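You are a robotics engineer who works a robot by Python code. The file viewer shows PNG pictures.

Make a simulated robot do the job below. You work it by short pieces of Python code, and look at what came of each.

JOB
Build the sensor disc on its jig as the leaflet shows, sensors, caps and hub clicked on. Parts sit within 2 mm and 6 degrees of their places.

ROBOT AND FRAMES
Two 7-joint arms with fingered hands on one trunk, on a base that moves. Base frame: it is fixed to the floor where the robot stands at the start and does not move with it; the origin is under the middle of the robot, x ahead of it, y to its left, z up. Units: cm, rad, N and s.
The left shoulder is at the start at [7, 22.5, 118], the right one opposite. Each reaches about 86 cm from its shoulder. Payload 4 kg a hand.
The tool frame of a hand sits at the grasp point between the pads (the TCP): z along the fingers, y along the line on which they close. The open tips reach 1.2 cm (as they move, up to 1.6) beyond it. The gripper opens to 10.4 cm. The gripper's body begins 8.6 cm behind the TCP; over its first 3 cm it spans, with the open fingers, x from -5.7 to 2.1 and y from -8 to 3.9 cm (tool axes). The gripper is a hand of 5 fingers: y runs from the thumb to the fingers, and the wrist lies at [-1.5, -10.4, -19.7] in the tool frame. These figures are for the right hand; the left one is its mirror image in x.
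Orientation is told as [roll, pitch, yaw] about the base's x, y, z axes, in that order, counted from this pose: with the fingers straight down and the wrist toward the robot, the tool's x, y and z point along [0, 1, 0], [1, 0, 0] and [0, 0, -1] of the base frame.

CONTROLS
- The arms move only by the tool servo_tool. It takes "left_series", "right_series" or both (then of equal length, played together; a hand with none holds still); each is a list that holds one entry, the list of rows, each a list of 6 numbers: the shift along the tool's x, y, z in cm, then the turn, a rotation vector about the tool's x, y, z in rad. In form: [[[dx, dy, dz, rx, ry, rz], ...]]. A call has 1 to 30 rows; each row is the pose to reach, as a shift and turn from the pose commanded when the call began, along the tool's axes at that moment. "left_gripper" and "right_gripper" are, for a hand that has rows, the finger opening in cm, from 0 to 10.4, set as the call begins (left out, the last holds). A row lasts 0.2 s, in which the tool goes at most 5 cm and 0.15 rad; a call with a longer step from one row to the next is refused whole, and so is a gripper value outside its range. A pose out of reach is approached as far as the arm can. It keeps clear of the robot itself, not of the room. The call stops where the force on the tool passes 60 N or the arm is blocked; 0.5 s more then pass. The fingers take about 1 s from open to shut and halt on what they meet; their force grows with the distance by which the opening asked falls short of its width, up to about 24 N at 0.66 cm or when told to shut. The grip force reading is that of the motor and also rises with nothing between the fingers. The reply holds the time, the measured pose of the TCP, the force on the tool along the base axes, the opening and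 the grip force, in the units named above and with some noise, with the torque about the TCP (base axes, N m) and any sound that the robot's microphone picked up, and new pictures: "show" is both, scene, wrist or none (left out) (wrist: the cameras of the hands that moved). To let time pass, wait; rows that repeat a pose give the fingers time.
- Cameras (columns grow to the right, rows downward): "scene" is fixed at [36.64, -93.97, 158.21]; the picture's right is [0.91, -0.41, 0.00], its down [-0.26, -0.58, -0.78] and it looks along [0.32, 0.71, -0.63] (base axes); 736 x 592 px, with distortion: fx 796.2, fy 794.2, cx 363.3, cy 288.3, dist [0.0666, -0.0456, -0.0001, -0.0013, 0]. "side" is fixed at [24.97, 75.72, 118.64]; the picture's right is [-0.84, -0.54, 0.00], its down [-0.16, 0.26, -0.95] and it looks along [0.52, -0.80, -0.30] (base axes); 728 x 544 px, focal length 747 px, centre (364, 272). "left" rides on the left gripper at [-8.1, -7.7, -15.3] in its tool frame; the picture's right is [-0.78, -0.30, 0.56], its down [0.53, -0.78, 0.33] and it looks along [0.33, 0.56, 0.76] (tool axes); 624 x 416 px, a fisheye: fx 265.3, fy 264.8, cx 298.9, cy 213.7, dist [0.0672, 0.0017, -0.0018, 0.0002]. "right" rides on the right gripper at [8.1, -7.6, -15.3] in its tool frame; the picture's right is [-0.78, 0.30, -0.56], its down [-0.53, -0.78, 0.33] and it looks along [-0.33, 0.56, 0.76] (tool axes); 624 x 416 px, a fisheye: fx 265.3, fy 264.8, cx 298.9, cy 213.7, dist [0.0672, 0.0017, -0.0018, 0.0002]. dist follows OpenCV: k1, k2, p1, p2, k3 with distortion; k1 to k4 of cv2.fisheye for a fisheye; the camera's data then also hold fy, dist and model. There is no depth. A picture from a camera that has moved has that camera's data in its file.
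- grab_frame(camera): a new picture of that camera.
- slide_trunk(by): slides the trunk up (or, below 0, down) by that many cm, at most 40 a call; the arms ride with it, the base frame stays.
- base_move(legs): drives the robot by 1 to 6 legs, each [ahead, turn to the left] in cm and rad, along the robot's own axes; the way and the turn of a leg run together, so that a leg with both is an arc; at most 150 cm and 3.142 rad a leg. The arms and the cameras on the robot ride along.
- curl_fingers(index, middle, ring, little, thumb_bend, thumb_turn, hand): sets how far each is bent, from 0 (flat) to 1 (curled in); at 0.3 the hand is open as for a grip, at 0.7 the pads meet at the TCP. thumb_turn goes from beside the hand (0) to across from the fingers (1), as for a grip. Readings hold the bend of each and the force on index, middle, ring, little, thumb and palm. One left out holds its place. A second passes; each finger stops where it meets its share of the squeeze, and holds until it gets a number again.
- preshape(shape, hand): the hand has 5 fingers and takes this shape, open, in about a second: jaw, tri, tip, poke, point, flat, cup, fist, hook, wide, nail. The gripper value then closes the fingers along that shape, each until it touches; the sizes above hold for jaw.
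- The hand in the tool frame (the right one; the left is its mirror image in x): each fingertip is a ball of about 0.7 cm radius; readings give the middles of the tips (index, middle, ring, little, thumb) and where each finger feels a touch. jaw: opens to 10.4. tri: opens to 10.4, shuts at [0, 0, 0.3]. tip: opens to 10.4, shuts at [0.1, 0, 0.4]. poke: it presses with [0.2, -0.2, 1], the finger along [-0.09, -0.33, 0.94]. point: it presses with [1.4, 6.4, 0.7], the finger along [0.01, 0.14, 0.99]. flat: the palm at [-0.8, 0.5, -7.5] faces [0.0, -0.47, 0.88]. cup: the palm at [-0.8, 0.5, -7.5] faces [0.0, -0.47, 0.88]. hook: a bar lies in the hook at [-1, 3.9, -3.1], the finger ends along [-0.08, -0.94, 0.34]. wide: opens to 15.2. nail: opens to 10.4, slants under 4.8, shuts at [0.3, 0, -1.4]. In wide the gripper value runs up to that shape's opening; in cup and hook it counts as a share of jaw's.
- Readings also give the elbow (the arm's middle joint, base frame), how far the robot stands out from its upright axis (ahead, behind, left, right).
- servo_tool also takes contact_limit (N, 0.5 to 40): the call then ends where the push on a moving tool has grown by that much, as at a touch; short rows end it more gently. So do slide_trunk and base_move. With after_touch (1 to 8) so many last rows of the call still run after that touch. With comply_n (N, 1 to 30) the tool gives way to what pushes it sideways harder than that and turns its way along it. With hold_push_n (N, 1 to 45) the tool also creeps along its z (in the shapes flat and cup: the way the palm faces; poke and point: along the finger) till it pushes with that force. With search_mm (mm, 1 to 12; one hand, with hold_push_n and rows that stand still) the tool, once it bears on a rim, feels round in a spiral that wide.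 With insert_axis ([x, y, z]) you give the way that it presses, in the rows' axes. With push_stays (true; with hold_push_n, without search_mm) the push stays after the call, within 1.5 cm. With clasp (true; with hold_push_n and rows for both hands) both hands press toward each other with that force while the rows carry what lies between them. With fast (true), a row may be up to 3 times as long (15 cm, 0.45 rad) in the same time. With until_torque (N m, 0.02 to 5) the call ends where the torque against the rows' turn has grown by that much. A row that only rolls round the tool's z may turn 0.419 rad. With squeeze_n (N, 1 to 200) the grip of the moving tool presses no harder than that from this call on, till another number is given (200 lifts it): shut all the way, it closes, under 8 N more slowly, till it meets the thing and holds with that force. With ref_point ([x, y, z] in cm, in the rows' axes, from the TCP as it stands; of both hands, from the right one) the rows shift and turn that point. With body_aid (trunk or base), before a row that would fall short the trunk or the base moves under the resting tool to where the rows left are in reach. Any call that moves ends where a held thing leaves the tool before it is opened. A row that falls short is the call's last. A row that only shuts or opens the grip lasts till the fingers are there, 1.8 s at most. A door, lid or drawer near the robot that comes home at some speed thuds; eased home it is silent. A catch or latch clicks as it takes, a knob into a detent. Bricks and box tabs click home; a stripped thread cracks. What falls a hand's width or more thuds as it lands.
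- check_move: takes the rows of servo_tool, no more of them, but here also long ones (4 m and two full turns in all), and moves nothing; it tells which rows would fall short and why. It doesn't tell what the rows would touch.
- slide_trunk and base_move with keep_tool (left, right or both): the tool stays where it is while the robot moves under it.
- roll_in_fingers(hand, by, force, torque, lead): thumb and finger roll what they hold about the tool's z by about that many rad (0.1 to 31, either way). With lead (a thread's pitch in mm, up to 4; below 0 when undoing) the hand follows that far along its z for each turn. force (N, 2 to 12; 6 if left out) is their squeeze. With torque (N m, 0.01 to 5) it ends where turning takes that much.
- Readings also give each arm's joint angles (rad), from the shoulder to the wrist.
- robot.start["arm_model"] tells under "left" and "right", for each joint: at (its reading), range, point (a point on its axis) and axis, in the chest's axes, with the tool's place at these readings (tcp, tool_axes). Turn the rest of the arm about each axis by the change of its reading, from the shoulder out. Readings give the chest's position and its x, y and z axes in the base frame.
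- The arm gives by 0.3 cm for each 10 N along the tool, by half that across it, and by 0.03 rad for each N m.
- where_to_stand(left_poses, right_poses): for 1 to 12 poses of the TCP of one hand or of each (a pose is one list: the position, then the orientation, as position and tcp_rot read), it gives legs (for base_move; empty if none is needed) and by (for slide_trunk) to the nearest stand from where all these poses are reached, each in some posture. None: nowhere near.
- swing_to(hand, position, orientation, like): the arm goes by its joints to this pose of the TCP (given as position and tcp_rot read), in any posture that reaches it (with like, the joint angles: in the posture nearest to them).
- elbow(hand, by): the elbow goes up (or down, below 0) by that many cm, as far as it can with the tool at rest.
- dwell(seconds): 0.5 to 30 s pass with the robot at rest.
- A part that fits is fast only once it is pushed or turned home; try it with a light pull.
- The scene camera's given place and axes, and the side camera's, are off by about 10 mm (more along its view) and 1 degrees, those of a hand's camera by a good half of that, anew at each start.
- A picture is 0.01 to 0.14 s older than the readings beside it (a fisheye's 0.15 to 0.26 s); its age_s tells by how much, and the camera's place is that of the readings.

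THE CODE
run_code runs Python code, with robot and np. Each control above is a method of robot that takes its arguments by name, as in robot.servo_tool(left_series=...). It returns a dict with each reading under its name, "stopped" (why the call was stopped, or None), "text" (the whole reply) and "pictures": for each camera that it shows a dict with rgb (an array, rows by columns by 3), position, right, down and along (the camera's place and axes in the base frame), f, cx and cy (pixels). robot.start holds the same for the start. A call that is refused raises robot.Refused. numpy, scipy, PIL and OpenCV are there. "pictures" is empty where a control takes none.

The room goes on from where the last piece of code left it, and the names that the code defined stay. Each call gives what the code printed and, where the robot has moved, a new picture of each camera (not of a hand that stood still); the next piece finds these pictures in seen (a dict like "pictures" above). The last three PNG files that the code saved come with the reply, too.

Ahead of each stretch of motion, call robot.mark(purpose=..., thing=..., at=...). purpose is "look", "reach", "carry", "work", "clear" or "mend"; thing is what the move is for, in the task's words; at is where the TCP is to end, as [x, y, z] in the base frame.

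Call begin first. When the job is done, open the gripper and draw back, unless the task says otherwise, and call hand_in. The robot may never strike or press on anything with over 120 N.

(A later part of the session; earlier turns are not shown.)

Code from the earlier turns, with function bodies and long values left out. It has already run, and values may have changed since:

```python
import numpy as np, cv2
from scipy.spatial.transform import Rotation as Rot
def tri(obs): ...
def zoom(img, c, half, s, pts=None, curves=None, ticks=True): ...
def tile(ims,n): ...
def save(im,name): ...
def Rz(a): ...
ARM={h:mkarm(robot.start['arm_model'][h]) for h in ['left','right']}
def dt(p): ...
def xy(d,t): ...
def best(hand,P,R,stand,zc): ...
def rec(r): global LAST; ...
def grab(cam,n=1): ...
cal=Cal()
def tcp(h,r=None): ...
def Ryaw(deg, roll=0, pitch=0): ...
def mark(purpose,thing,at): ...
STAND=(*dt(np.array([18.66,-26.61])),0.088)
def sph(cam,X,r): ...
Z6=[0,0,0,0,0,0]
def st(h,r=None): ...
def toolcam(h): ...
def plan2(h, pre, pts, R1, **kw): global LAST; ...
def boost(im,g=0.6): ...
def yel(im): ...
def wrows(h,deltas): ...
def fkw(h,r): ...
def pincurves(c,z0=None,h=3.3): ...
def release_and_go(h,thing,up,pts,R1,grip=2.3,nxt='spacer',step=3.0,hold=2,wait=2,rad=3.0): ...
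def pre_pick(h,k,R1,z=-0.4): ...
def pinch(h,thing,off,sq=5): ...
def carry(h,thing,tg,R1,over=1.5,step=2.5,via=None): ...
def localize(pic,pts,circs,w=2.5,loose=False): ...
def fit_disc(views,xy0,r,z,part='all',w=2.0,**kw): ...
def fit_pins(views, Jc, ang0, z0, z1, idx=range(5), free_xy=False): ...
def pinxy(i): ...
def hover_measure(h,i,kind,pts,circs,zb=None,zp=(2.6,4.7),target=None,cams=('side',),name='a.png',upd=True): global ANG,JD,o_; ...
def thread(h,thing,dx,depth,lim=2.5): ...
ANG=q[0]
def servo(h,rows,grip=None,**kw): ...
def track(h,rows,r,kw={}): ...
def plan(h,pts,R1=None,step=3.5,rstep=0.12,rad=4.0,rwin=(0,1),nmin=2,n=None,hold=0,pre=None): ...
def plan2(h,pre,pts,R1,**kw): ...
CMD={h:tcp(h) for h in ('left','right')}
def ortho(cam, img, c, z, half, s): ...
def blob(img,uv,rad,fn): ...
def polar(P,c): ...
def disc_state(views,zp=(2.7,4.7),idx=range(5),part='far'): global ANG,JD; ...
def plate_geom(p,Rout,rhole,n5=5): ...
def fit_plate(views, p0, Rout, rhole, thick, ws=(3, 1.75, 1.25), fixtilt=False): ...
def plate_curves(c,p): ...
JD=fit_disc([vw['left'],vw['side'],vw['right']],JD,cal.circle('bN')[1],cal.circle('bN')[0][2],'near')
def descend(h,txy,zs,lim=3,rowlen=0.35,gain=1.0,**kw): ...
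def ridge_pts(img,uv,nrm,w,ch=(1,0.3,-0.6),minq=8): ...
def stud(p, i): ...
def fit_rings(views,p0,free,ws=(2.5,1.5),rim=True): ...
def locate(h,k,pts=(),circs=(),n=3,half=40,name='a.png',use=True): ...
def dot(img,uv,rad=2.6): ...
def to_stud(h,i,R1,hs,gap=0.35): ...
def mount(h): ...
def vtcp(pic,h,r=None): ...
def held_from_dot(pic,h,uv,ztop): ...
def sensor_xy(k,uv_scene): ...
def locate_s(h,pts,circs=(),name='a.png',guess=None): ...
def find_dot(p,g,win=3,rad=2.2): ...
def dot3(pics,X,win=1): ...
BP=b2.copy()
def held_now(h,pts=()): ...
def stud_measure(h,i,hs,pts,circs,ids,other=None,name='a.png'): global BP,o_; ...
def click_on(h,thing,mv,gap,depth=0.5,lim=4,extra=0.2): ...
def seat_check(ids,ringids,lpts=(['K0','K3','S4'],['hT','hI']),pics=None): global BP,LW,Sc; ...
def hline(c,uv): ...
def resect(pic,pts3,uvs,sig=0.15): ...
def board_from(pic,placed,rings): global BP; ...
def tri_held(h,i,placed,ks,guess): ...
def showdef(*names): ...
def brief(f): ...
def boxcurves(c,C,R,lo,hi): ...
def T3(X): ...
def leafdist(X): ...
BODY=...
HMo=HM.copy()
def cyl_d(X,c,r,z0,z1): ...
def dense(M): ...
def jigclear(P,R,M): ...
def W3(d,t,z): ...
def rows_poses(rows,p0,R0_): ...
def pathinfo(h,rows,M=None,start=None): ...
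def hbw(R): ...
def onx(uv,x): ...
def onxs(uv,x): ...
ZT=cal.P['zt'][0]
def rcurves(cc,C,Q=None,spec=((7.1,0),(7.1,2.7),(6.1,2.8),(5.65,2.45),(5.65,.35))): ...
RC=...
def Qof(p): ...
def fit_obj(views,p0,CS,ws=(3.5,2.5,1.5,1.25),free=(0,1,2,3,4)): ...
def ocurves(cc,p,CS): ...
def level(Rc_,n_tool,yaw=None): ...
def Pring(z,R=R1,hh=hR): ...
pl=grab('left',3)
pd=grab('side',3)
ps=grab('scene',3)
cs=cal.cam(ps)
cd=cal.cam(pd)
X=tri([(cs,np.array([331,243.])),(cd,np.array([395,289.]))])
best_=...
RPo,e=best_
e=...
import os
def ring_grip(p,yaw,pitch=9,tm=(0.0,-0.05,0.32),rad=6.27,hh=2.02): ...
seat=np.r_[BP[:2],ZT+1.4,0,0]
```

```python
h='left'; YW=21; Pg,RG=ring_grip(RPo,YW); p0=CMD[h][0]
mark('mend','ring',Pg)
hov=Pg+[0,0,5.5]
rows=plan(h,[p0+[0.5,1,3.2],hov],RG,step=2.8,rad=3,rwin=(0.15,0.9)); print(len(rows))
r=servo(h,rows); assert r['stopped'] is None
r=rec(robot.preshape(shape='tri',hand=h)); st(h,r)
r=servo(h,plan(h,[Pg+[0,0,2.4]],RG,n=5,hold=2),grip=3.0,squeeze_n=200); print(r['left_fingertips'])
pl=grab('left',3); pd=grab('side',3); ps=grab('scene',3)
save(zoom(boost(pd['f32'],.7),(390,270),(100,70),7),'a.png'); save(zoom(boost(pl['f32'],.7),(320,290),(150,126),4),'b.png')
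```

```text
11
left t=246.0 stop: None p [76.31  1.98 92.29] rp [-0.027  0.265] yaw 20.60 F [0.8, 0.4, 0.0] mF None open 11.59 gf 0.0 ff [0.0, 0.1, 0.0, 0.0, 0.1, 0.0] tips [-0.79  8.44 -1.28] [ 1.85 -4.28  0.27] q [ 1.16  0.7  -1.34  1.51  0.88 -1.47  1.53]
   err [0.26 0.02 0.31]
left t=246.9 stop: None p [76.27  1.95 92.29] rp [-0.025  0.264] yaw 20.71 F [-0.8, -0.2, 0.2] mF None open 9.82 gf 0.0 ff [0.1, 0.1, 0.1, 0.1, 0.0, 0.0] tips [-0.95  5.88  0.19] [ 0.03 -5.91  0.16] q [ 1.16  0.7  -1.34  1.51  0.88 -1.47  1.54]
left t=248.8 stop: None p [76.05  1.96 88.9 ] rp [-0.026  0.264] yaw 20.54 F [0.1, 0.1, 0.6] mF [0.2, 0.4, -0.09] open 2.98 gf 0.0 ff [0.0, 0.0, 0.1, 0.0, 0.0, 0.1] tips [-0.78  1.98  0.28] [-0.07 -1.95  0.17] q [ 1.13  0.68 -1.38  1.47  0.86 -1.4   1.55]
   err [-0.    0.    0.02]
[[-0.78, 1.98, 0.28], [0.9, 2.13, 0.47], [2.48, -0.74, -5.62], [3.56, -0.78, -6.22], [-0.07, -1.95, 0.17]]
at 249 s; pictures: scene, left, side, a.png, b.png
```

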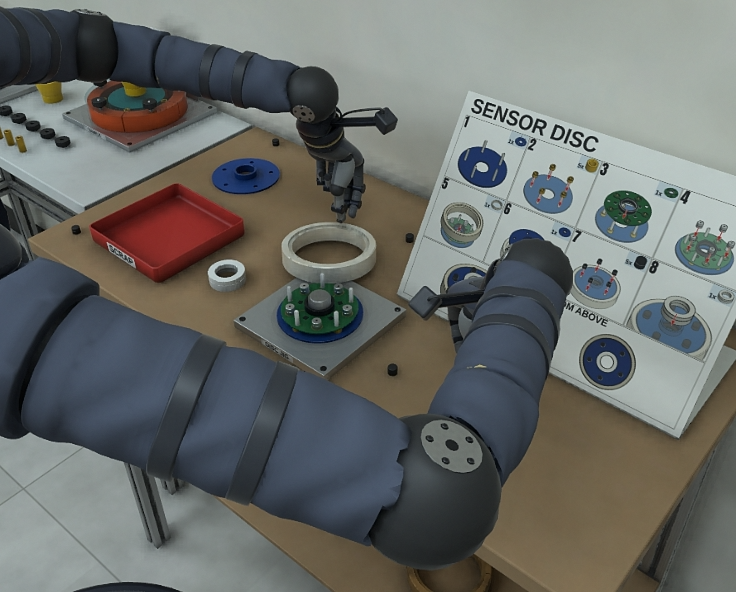

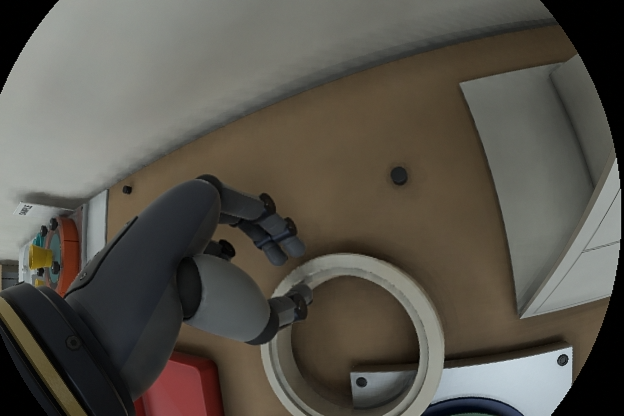

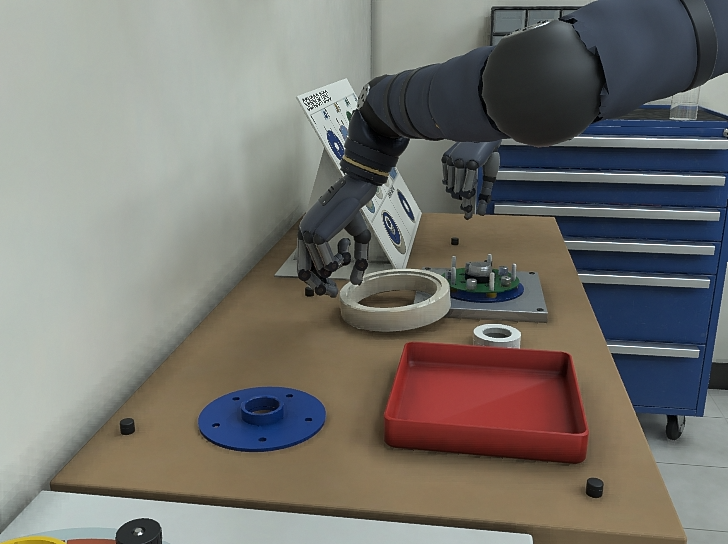

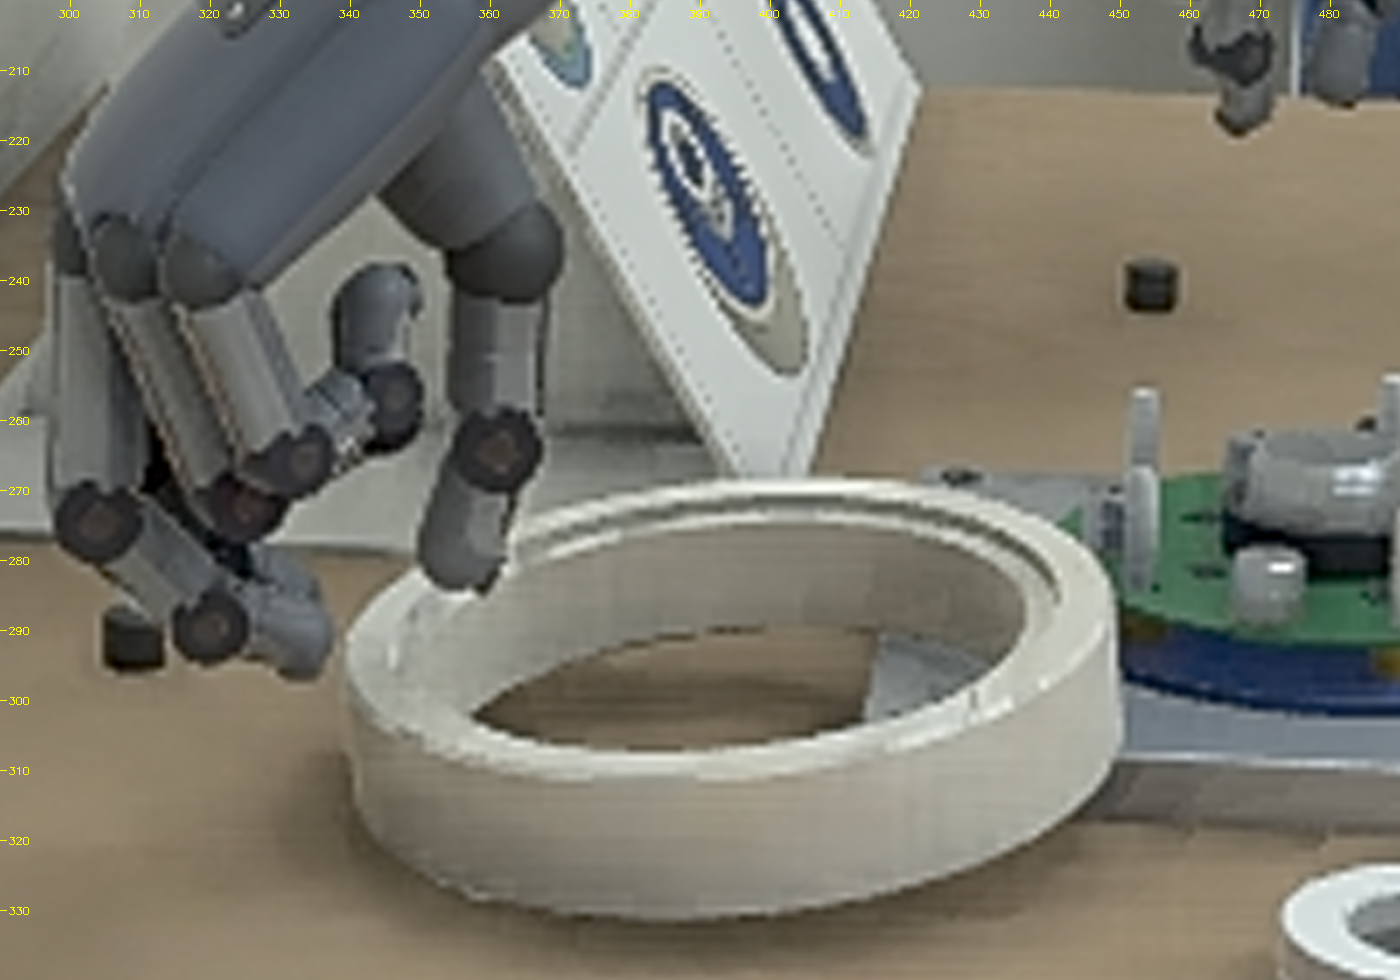

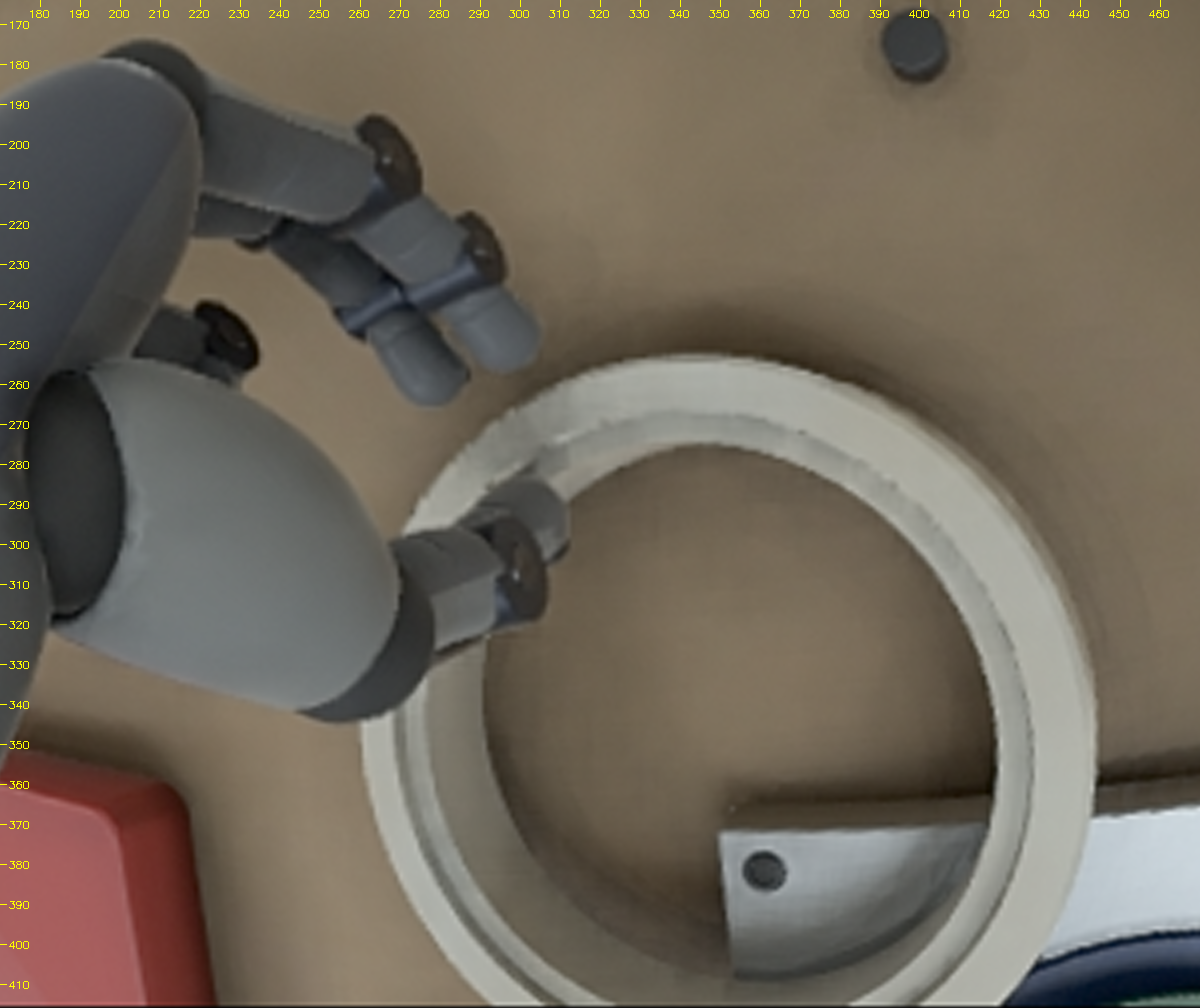

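```python
localize(pl,['K2','K3','C3','C4'],[]); c=cal.cam(pl); cs=cal.cam(ps); cd=cal.cam(pd); pc,Rc=vtcp(pl,'left'); dv=pc-tcp('left')[0]; ZT=cal.P['zt'][0]
RPo,e=fit_obj([(c,pl['f32']),(cs,ps['f32']),(cd,pd['f32'])],RPo,RC,ws=(2.5,1.5,1.25)); print(RPo-[0,0,ZT,0,0],e,'dv',dv)
print(JD,ANG,np.degrees(ANG))
Pg,RG=ring_grip(RPo,YW,tm=(0.0,0.0,0.28)); print(Pg-dv-tcp('left')[0])
```

```text
54 left [-0.    -0.001  0.001  0.007  0.077 -0.032] K2(-0.1,-0.0) K3(0.0,0.0) C3(-0.2,-0.1) C4(0.1,0.1) 
[71.501 -2.786  0.802 -0.097  0.059] 0.11140480656013345 dv [0.081 0.051 0.122]
[ 65.236 -14.711] -2.7090736723012725 -155.21848781286994
[-0.116 -0.08  -2.55 ]
at 249 s; pictures: none, as the robot has not moved
```

```python
JDn=fit_disc([(cs,ps['f32']),(cd,pd['f32'])],JD,5.98,ZT+1.40,'near',lim=70); print('base',JDn,JDn-BP[:2],JDn-cal.P['J'])
q,e=fit_pins([(cs,ps['f32']),(cd,pd['f32'])],JDn,ANG,ZT+3.9,ZT+4.8,free_xy=True); print(np.degrees(q[0]),q[1:],e)
JD=JDn+q[1:]*0.5; ANG=q[0]
tg=Pg-dv
r=descend('left',tg[:2],[tg[2]],lim=3,rowlen=0.55); assert r['stopped'] is None
r=servo('left',[Z6]*3,grip=0,squeeze_n=200); print(r['left_fingertips'],r['left_bend'])
pl=grab('left',3); pd=grab('side',3); ps=grab('scene',3)
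save(zoom(boost(pd['f32'],.7),(390,280),(100,70),7),'a.png'); save(zoom(boost(pl['f32'],.7),(320,290),(150,126),4),'b.png')
```

```text
base [ 65.19 -14.69] [ 0.04  -0.005] [-0.027  0.048]
-153.66663296721754 [-0.015  0.031] 0.14408293634719188
left t=250.2 stop: None p [75.95  1.85 86.49] rp [-0.024  0.264] yaw 20.54 F [-0.3, 0.0, 0.4] mF None open 2.85 gf 0.1 ff [0.0, 0.1, 0.1, 0.0, 0.0, 0.0] tips [-0.85  2.2   0.37] [ 0.   -2.33  0.31] q [ 1.09  0.66 -1.39  1.43  0.82 -1.36  1.56]
   err [ 0.02 -0.03  0.16]
   off line [ 0.02 -0.03]
left t=251.9 stop: None p [75.97  1.82 86.5 ] rp [-0.025  0.261] yaw 20.54 F [-1.7, 0.5, -0.4] mF [0.3, 0.18, 0.21] open 1.05 gf 16.4 ff [6.3, 8.6, 0.0, 0.1, 14.7, 0.0] tips [-0.82  1.24  0.4 ] [ 0.01 -1.2   0.35] q [ 1.09  0.66 -1.39  1.43  0.82 -1.36  1.56]
   >> ['left_touch: [[-0.73, 0.84, 0.39], [0.89, 0.67, 0.4], -, -, [0.01, -0.63, 0.21]]']
   err [ 0.03 -0.05  0.14]
[[-0.82, 1.24, 0.4], [0.96, 1.19, 0.44], [2.52, -0.78, -5.99], [3.62, -0.79, -6.61], [0.01, -1.2, 0.35]] [0.66, 0.67, 0.98, 1.0, 0.66, 1.0]
at 252 s; pictures: scene, left, side, a.png, b.png
```

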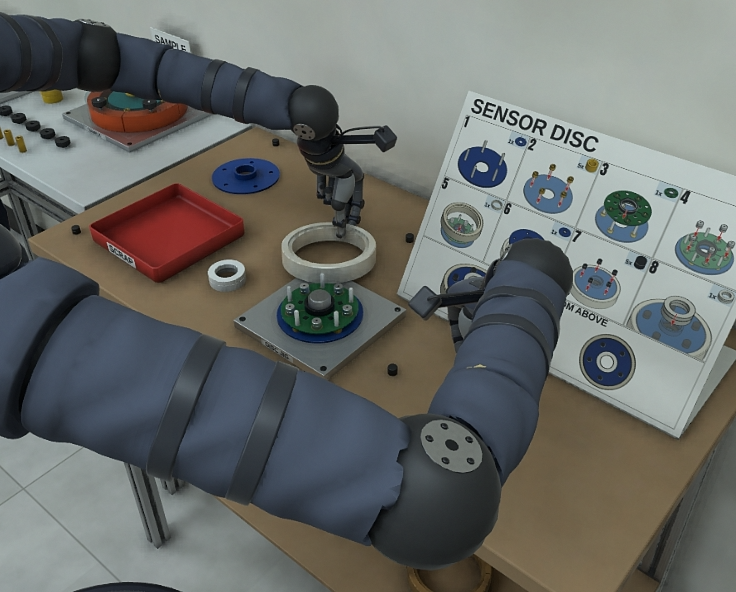

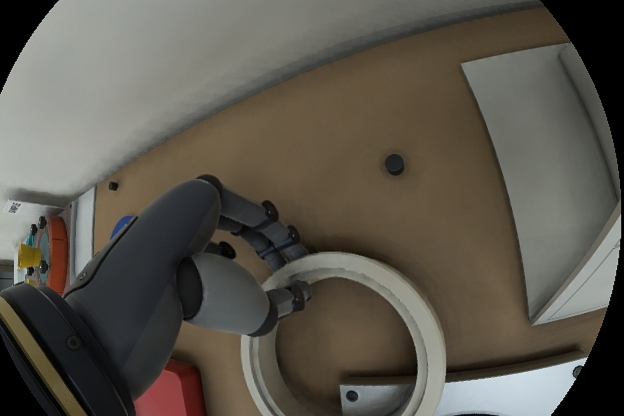

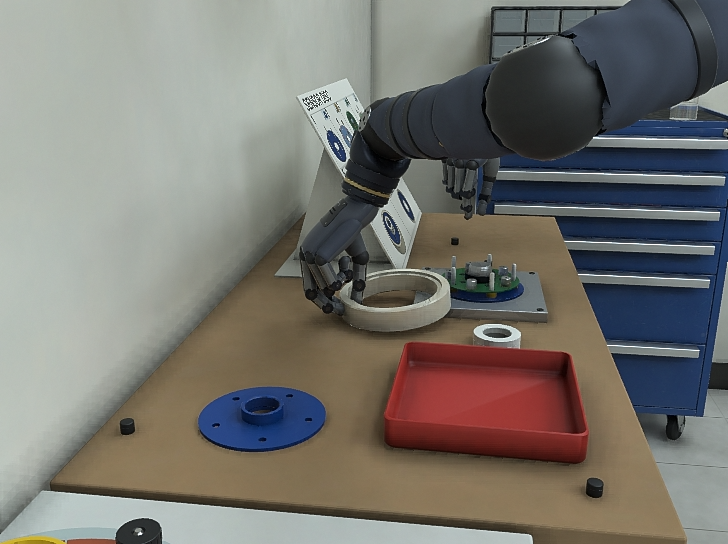

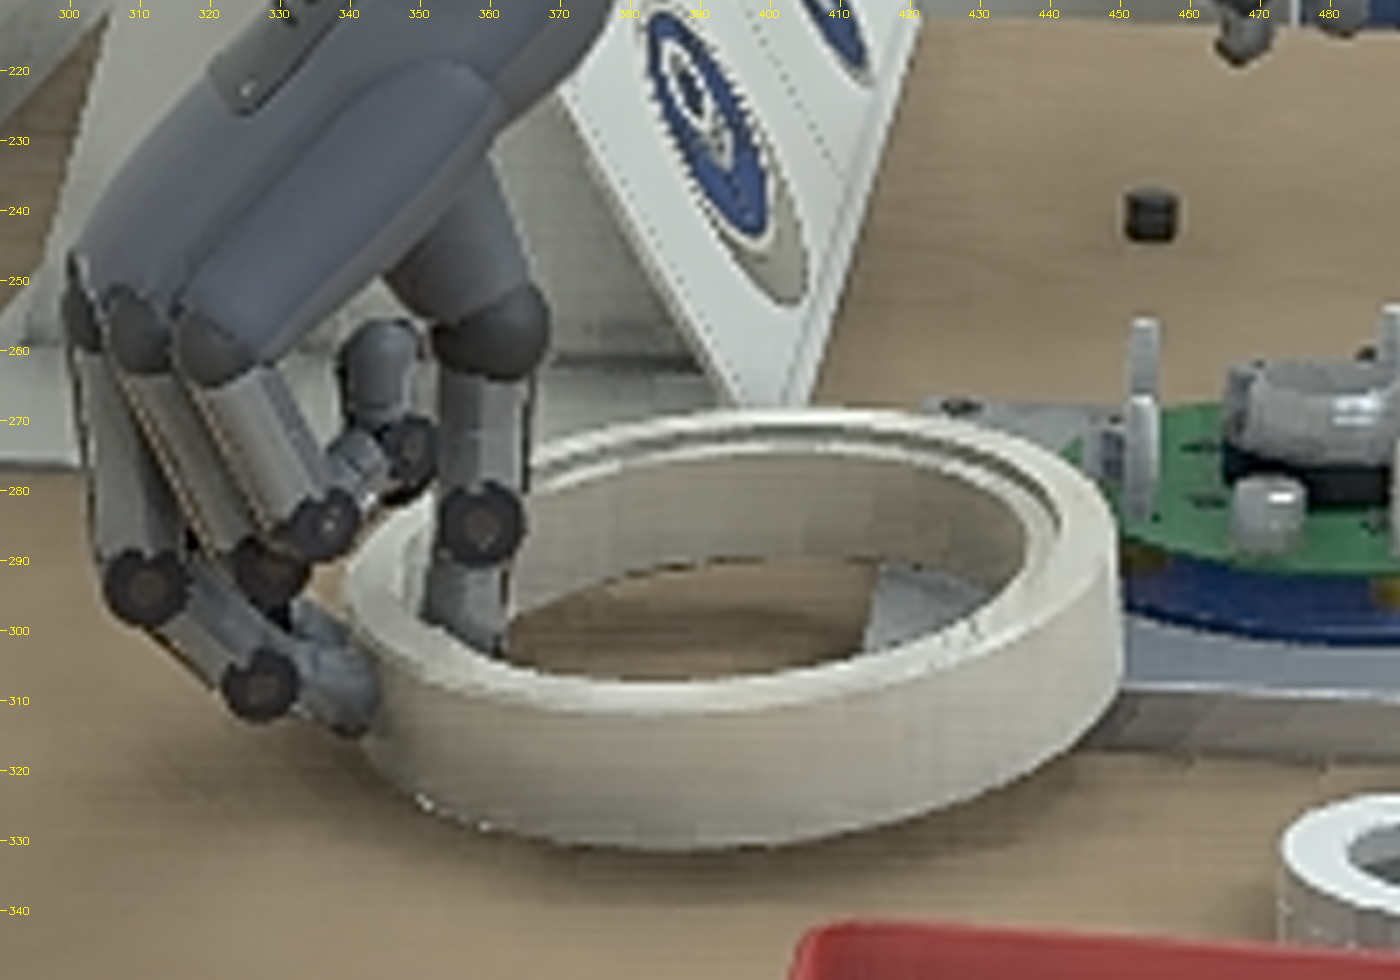

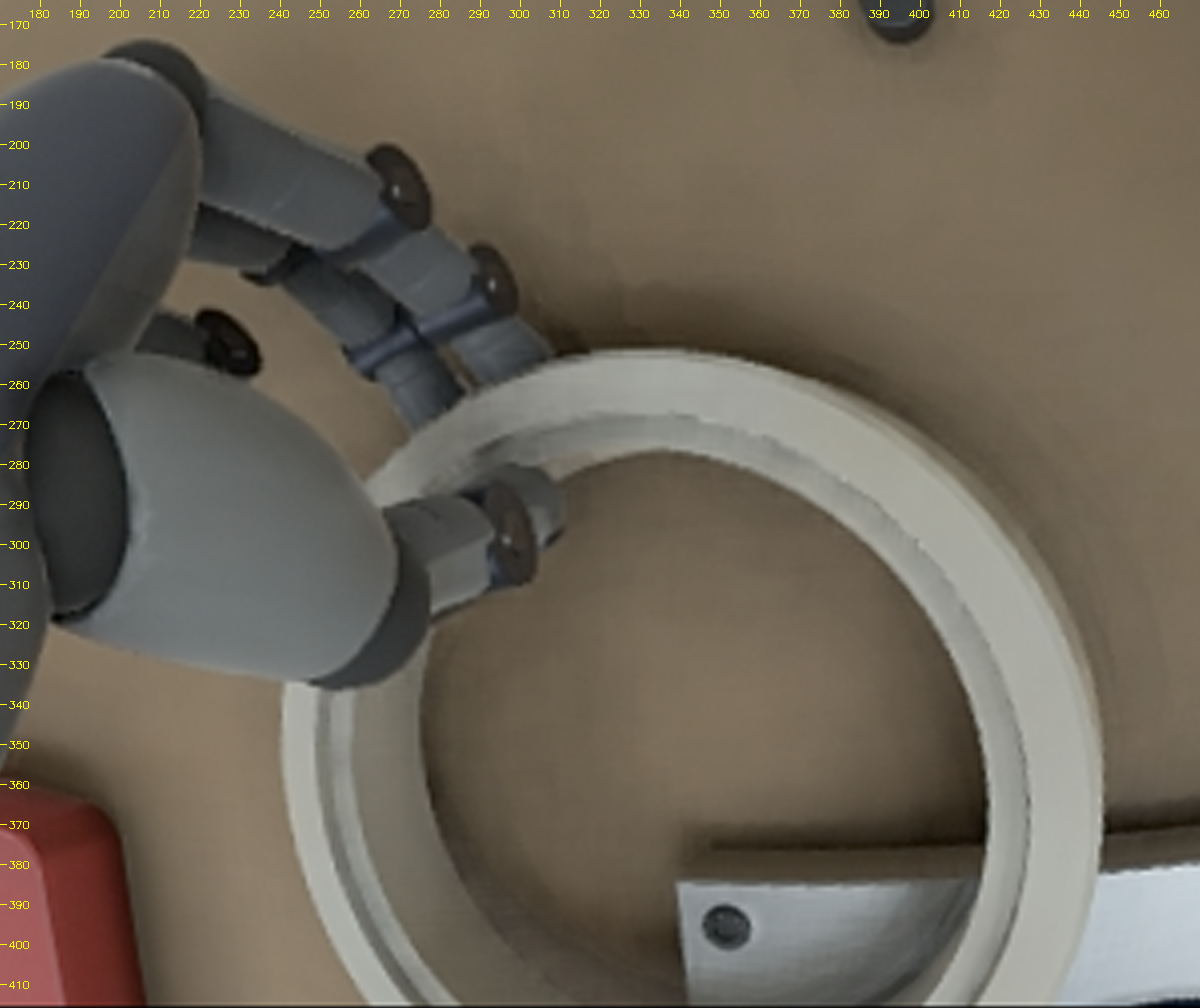

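```python
localize(pl,['K3','C3','C4'],[]); c=cal.cam(pl); cs=cal.cam(ps); cd=cal.cam(pd); pc,Rc=vtcp(pl,'left'); dv=pc-tcp('left')[0]; ZT=cal.P['zt'][0]
RPo,e=fit_obj([(c,pl['f32']),(cs,ps['f32']),(cd,pd['f32'])],RPo,RC,ws=(2.5,1.5,1.25)); print(RPo-[0,0,ZT,0,0],e,'dv',dv)
def inring(X): v=(pc+Rc@np.array(X)-RPo[:3])@Qof(RPo); return np.round([np.hypot(v[0],v[1]),v[2]],2)
for t_ in LAST['left_touch']:
    if t_ is not None: print('touch',inring(t_))
for i in (0,1,4): print('tip',inring(LAST['left_fingertips'][i]))
hR=(RPo[:3]-pc)@Rc; nR=Qof(RPo)[:,2]@Rc; print('in tool',hR,nR)
save(zoom(boost(ps['f32'],.7),(338,235),(30,25),18,curves=ocurves(cs,RPo,RC)+[sph(cs,pc+Rc@np.array([0,-1.45,0.33]),.8)]),'a.png')
```

```text
55 left [ 0.001 -0.     0.001  0.021  0.048  0.041] K3(0.0,0.0) C3(-0.1,-0.1) C4(-0.1,-0.0) 
[71.479 -2.8    0.802 -0.098  0.06 ] 0.11869558576550962 dv [ 0.068  0.096 -0.056]
touch [7.16 1.75]
touch [7.   1.76]
touch [5.69 2.15]
tip [7.56 1.68]
tip [7.52 1.65]
tip [5.11 2.09]
in tool [ 0.015 -5.934  3.189] [ 0.001 -0.15  -0.989]
at 252 s; pictures: a.png
```

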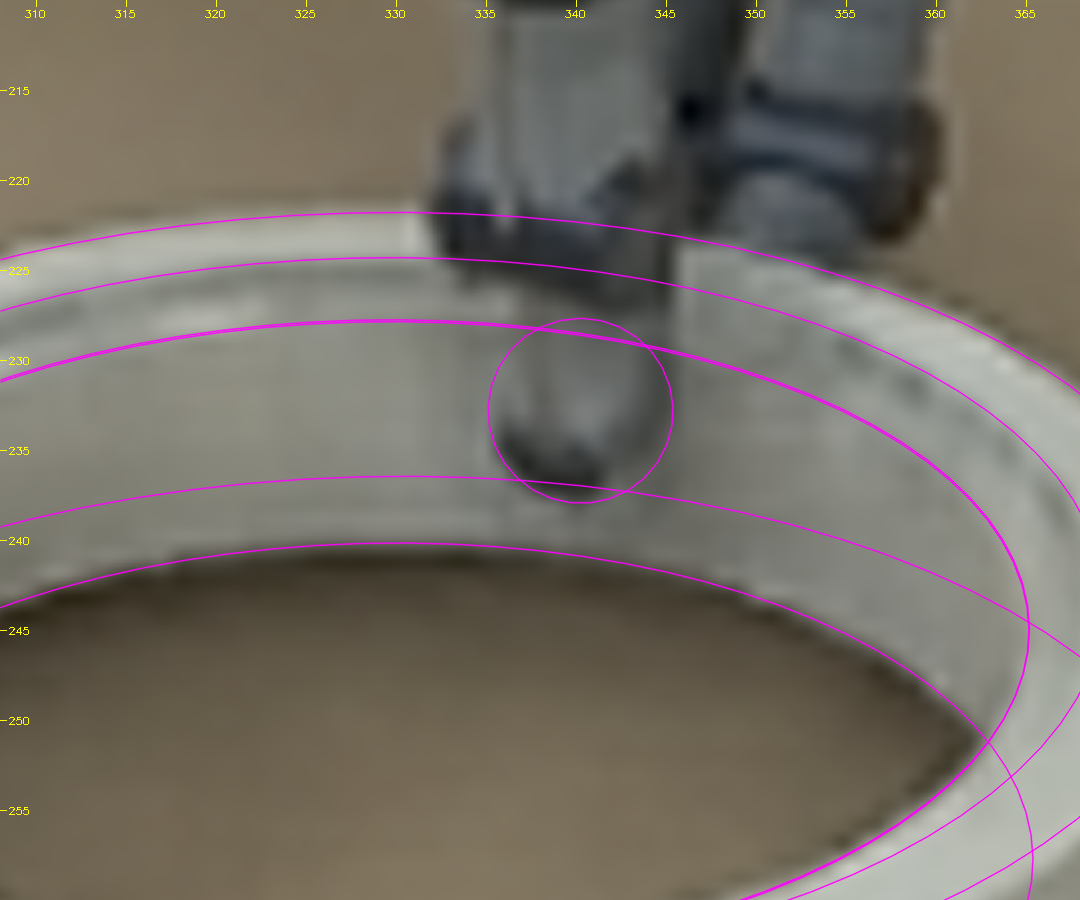

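```python
h='left'; R1=Ryaw(YW,0,6.5); p0=CMD[h][0]
mark('mend','ring',p0+[0,0,3.5])
rows=plan(h,[p0+[0.15,0.25,3.5]],R1,n=8,rwin=(0,0.8),hold=3)
r=servo(h,rows); print(r['left_fingertips'],r['left_bend'])
pl=grab('left',3); pd=grab('side',3); ps=grab('scene',3)
def ring_now(pts,guess_dn=(0,),ws=(5,3.5,2.5,1.5,1.25),show=True,use=('left','scene','side')):
    global RPo,hR,nR,pc,Rc,dv,c,cs,cd,ZT
    localize(pl,pts,[]); c=cal.cam(pl); cs=cal.cam(ps); cd=cal.cam(pd); pc,Rc=vtcp(pl,'left'); dv=pc-tcp('left')[0]; ZT=cal.P['zt'][0]; b=None
    V={'left':(c,pl['f32']),'scene':(cs,ps['f32']),'side':(cd,pd['f32'])}
    for dn in guess_dn:
        Dq=Rot.from_rotvec([np.radians(-dn),0,0]).as_matrix(); n=Rc@Dq@nR; t0=np.array([0,0,.3])
        q,e=fit_obj([V[k] for k in use],np.r_[pc+Rc@(t0+Dq@(hR-t0)),-n[1],n[0]],RC,ws=ws)
        if b is None or e<b[1]: b=(q,e)
    RPo,e=b; hR=(RPo[:3]-pc)@Rc; nR=Qof(RPo)[:,2]@Rc
    print('ring',RPo[:3]-[0,0,ZT],'tilt',np.degrees(RPo[3:]).round(2),'e %.2f'%e,'in tool',hR,nR,'dv',dv)
    print([inring(t_).tolist() for t_ in LAST['left_touch'] if t_ is not None])
    if show: save(tile([zoom(boost(pl['f32'],.8),(340,320),(110,96),4,curves=ocurves(c,RPo,RC)),zoom(pd['f32'],cd.proj(RPo[:3]+[0,0,1]),(75,64),6,curves=ocurves(cd,RPo,RC)),zoom(ps['f32'],cs.proj(RPo[:3]+[0,0,1]),(62,54),7,curves=ocurves(cs,RPo,RC))],2),'a.png')
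ring_now(['K2','C3','C4'],guess_dn=(0,3,6,9))
```

```text
left t=254.4 stop: None p [76.24  2.09 89.86] rp [-0.004  0.11 ] yaw 21.00 F [0.5, -0.4, -1.5] mF [-0.28, -0.19, -1.63] open 0.95 gf 24.0 ff [9.5, 11.1, 0.1, 0.0, 21.5, 0.1] tips [-0.9   1.09  0.29] [ 0.04 -1.35  0.24] q [ 1.13  0.68 -1.41  1.56  0.69 -1.48  1.65]
   >> ['left_touch: [[-0.77, 0.69, 0.46], [0.86, 0.7, 0.5], -, -, [0.04, -0.8, 0.17]]']
   err [ 0.15 -0.02 -0.03]
[[-0.9, 1.09, 0.29], [1.03, 1.12, 0.36], [2.56, -0.37, -6.54], [3.72, -0.59, -6.97], [0.04, -1.35, 0.24]] [0.68, 0.68, 1.0, 1.0, 0.66, 1.0]
56 left [-0.001  0.001  0.    -0.069  0.032  0.036] K2(0.0,0.8) C3(-0.1,-0.1) C4(-0.0,0.3) 
ring [71.889 -2.334  3.092] tilt [ 2.16 -4.32] e 0.13 in tool [ 0.031 -5.84   3.449] [ 0.024 -0.189 -0.982] dv [-0.035  0.008  0.104]
[[7.03, 1.68], [7.02, 1.68], [5.57, 2.27]]
at 254 s; pictures: scene, left, side, a.png
```

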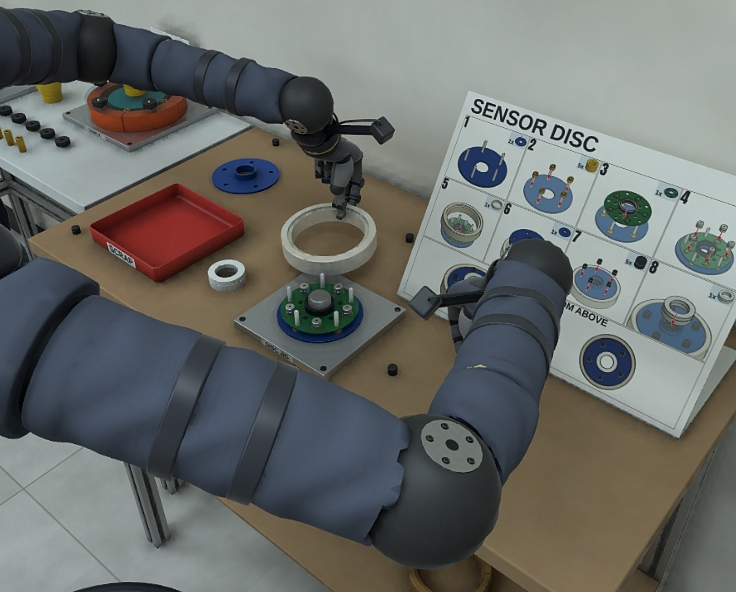

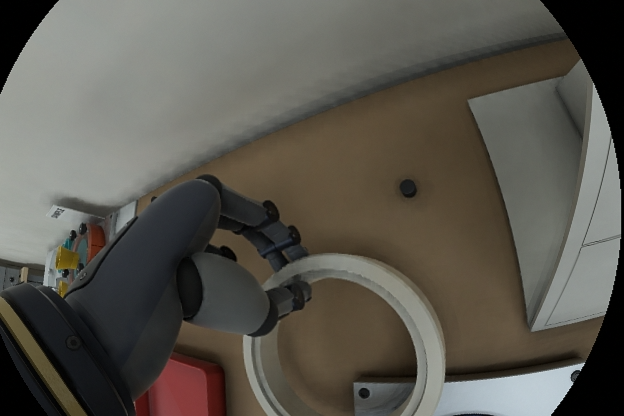

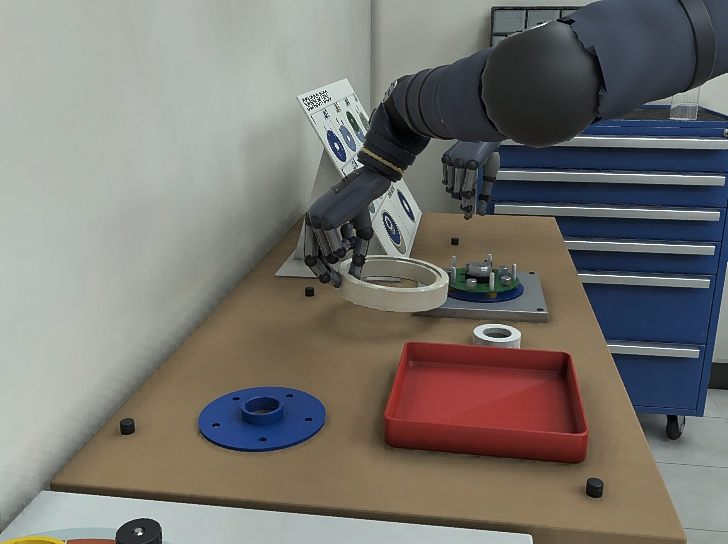

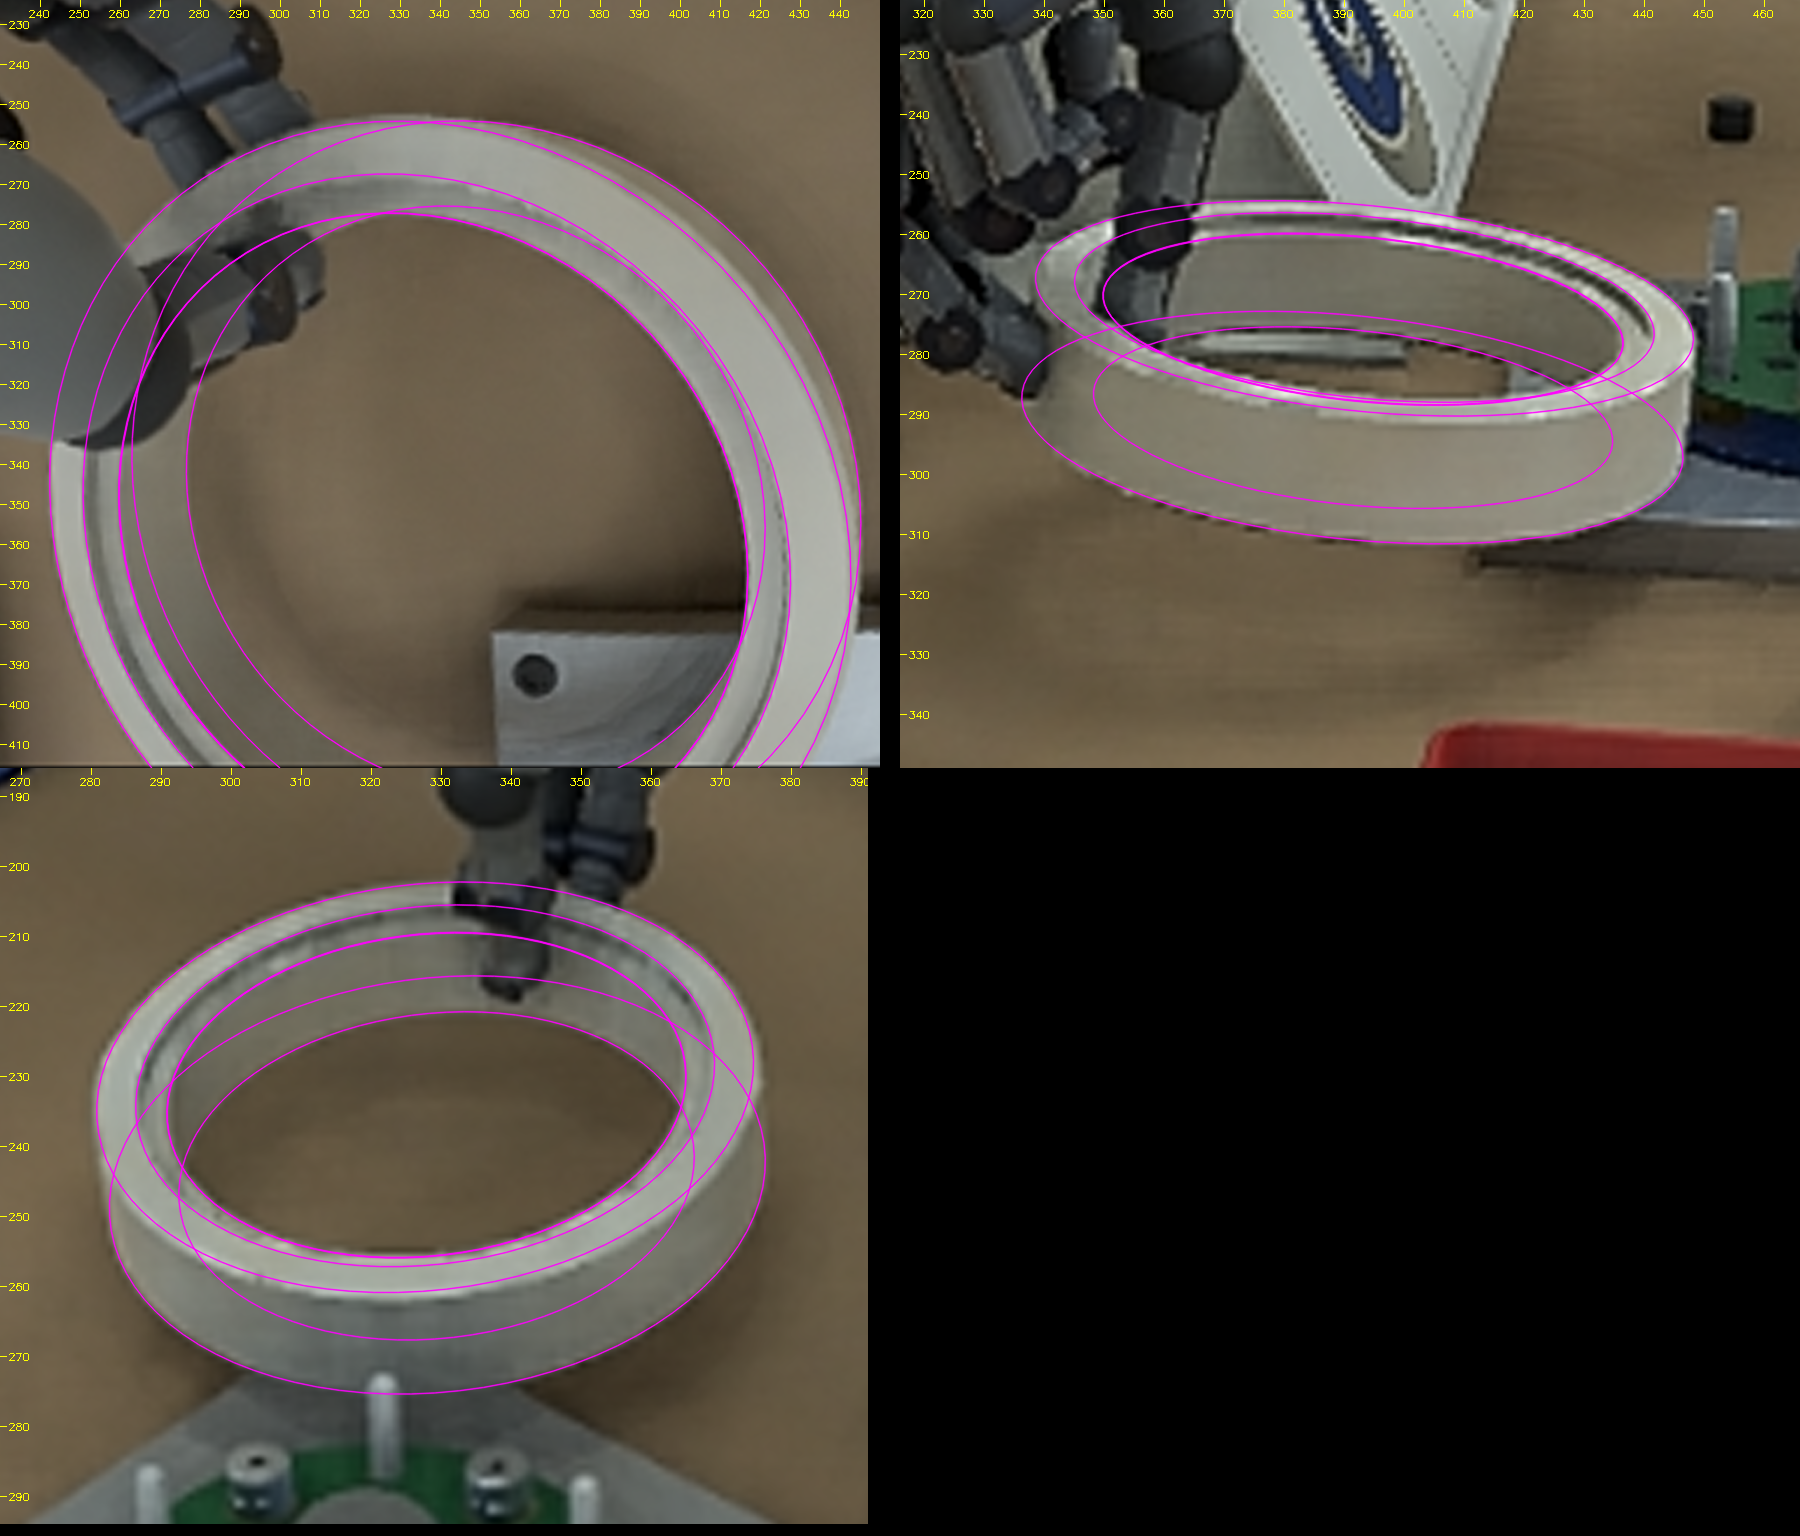

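```python
h='left'; R1=Rz(np.radians(0.5))@level(CMD[h][1],nR); JB=0.5*(JD+BP[:2])
def Pring(z): return np.r_[JB,ZT+z]-R1@hR-dv
p0=CMD[h][0]; top=Pring(6.4)
pts=[np.r_[p0[:2]+0.05*(top[:2]-p0[:2]),top[2]],top,Pring(5.6)]
rows=plan(h,pts,R1,step=2.0,rad=2,rwin=(0.0,0.3)); print(len(rows))
for P,R in rows_poses(rows,*CMD[h]):
    C_=P+R@hR+dv; n=R@nR; print(T3(C_)[0].round(1)-[0,0,round(ZT,1)],round(np.linalg.norm(C_[:2]-JB),1),'low edge',round(C_[2]-ZT-7.1*np.hypot(*n[:2]),1))
mark('carry','ring',Pring(1.4)); r=servo(h,rows); assert r['stopped'] is None
tg=Pring(3.3); p=tcp(h)[0]; d=tg-p
r=servo(h,wrows(h,[d*[.6,.6,.2],d*[1,1,.45],d*[1,1,.7],d*[1,1,.9],d,d,d]),contact_limit=2.5)
pl=grab('left',3); pd=grab('side',3); ps=grab('scene',3)
ring_now(['K2','K3','C3'],guess_dn=(0,2))
print('off',RPo[:2]-JB)
```

```text
11
[ 63.9 -32.4   4.1] 13.8 low edge 3.6
[ 63.5 -32.7   5.3] 13.2 low edge 4.9
[ 62.5 -33.5   6.2] 11.9 low edge 6.0
[ 61.1 -34.5   6.4] 10.2 low edge 6.4
[ 59.7 -35.6   6.4] 8.4 low edge 6.4
[ 58.2 -36.7   6.4] 6.6 low edge 6.4
[ 56.8 -37.8   6.4] 4.8 low edge 6.4
[ 55.4 -38.8   6.4] 3.1 low edge 6.4
[ 54.3 -39.7   6.4] 1.6 low edge 6.4
[ 53.3 -40.4   6.2] 0.4 low edge 6.2
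[ 53.  -40.7   5.6] 0.0 low edge 5.6
left t=257.1 stop: None p [ 69.7  -10.19  91.88] rp [0.028 0.189] yaw 21.80 F [0.2, -0.4, -1.5] mF None open 0.83 gf 23.8 ff [9.3, 13.6, 0.1, 0.0, 22.8, 0.0] tips [-0.9   1.09  0.29] [ 0.04 -1.35  0.24] q [ 1.13  0.5  -1.42  1.74  0.76 -1.75  1.89]
   >> ['left_touch: [[-0.76, 0.77, 0.4], [0.73, 0.73, 0.61], -, -, [-0.01, -0.78, 0.13]]']
   err [ 0.02 -0.06  0.01]
left t=258.7 stop: None p [ 69.7  -10.08  89.52] rp [0.028 0.189] yaw 21.80 F [0.0, -0.3, -1.3] mF [0.52, -0.29, -1.58] open 1.03 gf 24.1 ff [10.7, 10.7, 0.0, 0.1, 23.3, 0.1] tips [-0.83  1.16  0.31] [ 0.04 -1.35  0.24] q [ 1.1   0.49 -1.44  1.71  0.73 -1.71  1.89]
   >> ['left_touch: [[-0.76, 0.71, 0.43], [1.29, 0.53, 0.49], -, -, [0.15, -0.77, 0.15]]']
   err [ 0.04  0.01 -0.03]
57 left [-0.001  0.    -0.001 -0.013 -0.094  0.   ] K2(0.1,0.0) K3(-3.2,0.6) C3(0.1,-0.1) 
ring [ 65.68  -14.866   2.972] tilt [6.24 3.62] e 0.16 in tool [-0.449 -5.68   3.722] [-0.093 -0.224 -0.97 ] dv [0.047 0.022 0.114]
[[6.97, 1.79], [7.04, 1.58], [5.65, 2.31]]
off [ 0.514 -0.187]
at 259 s; pictures: scene, left, side, a.png
```

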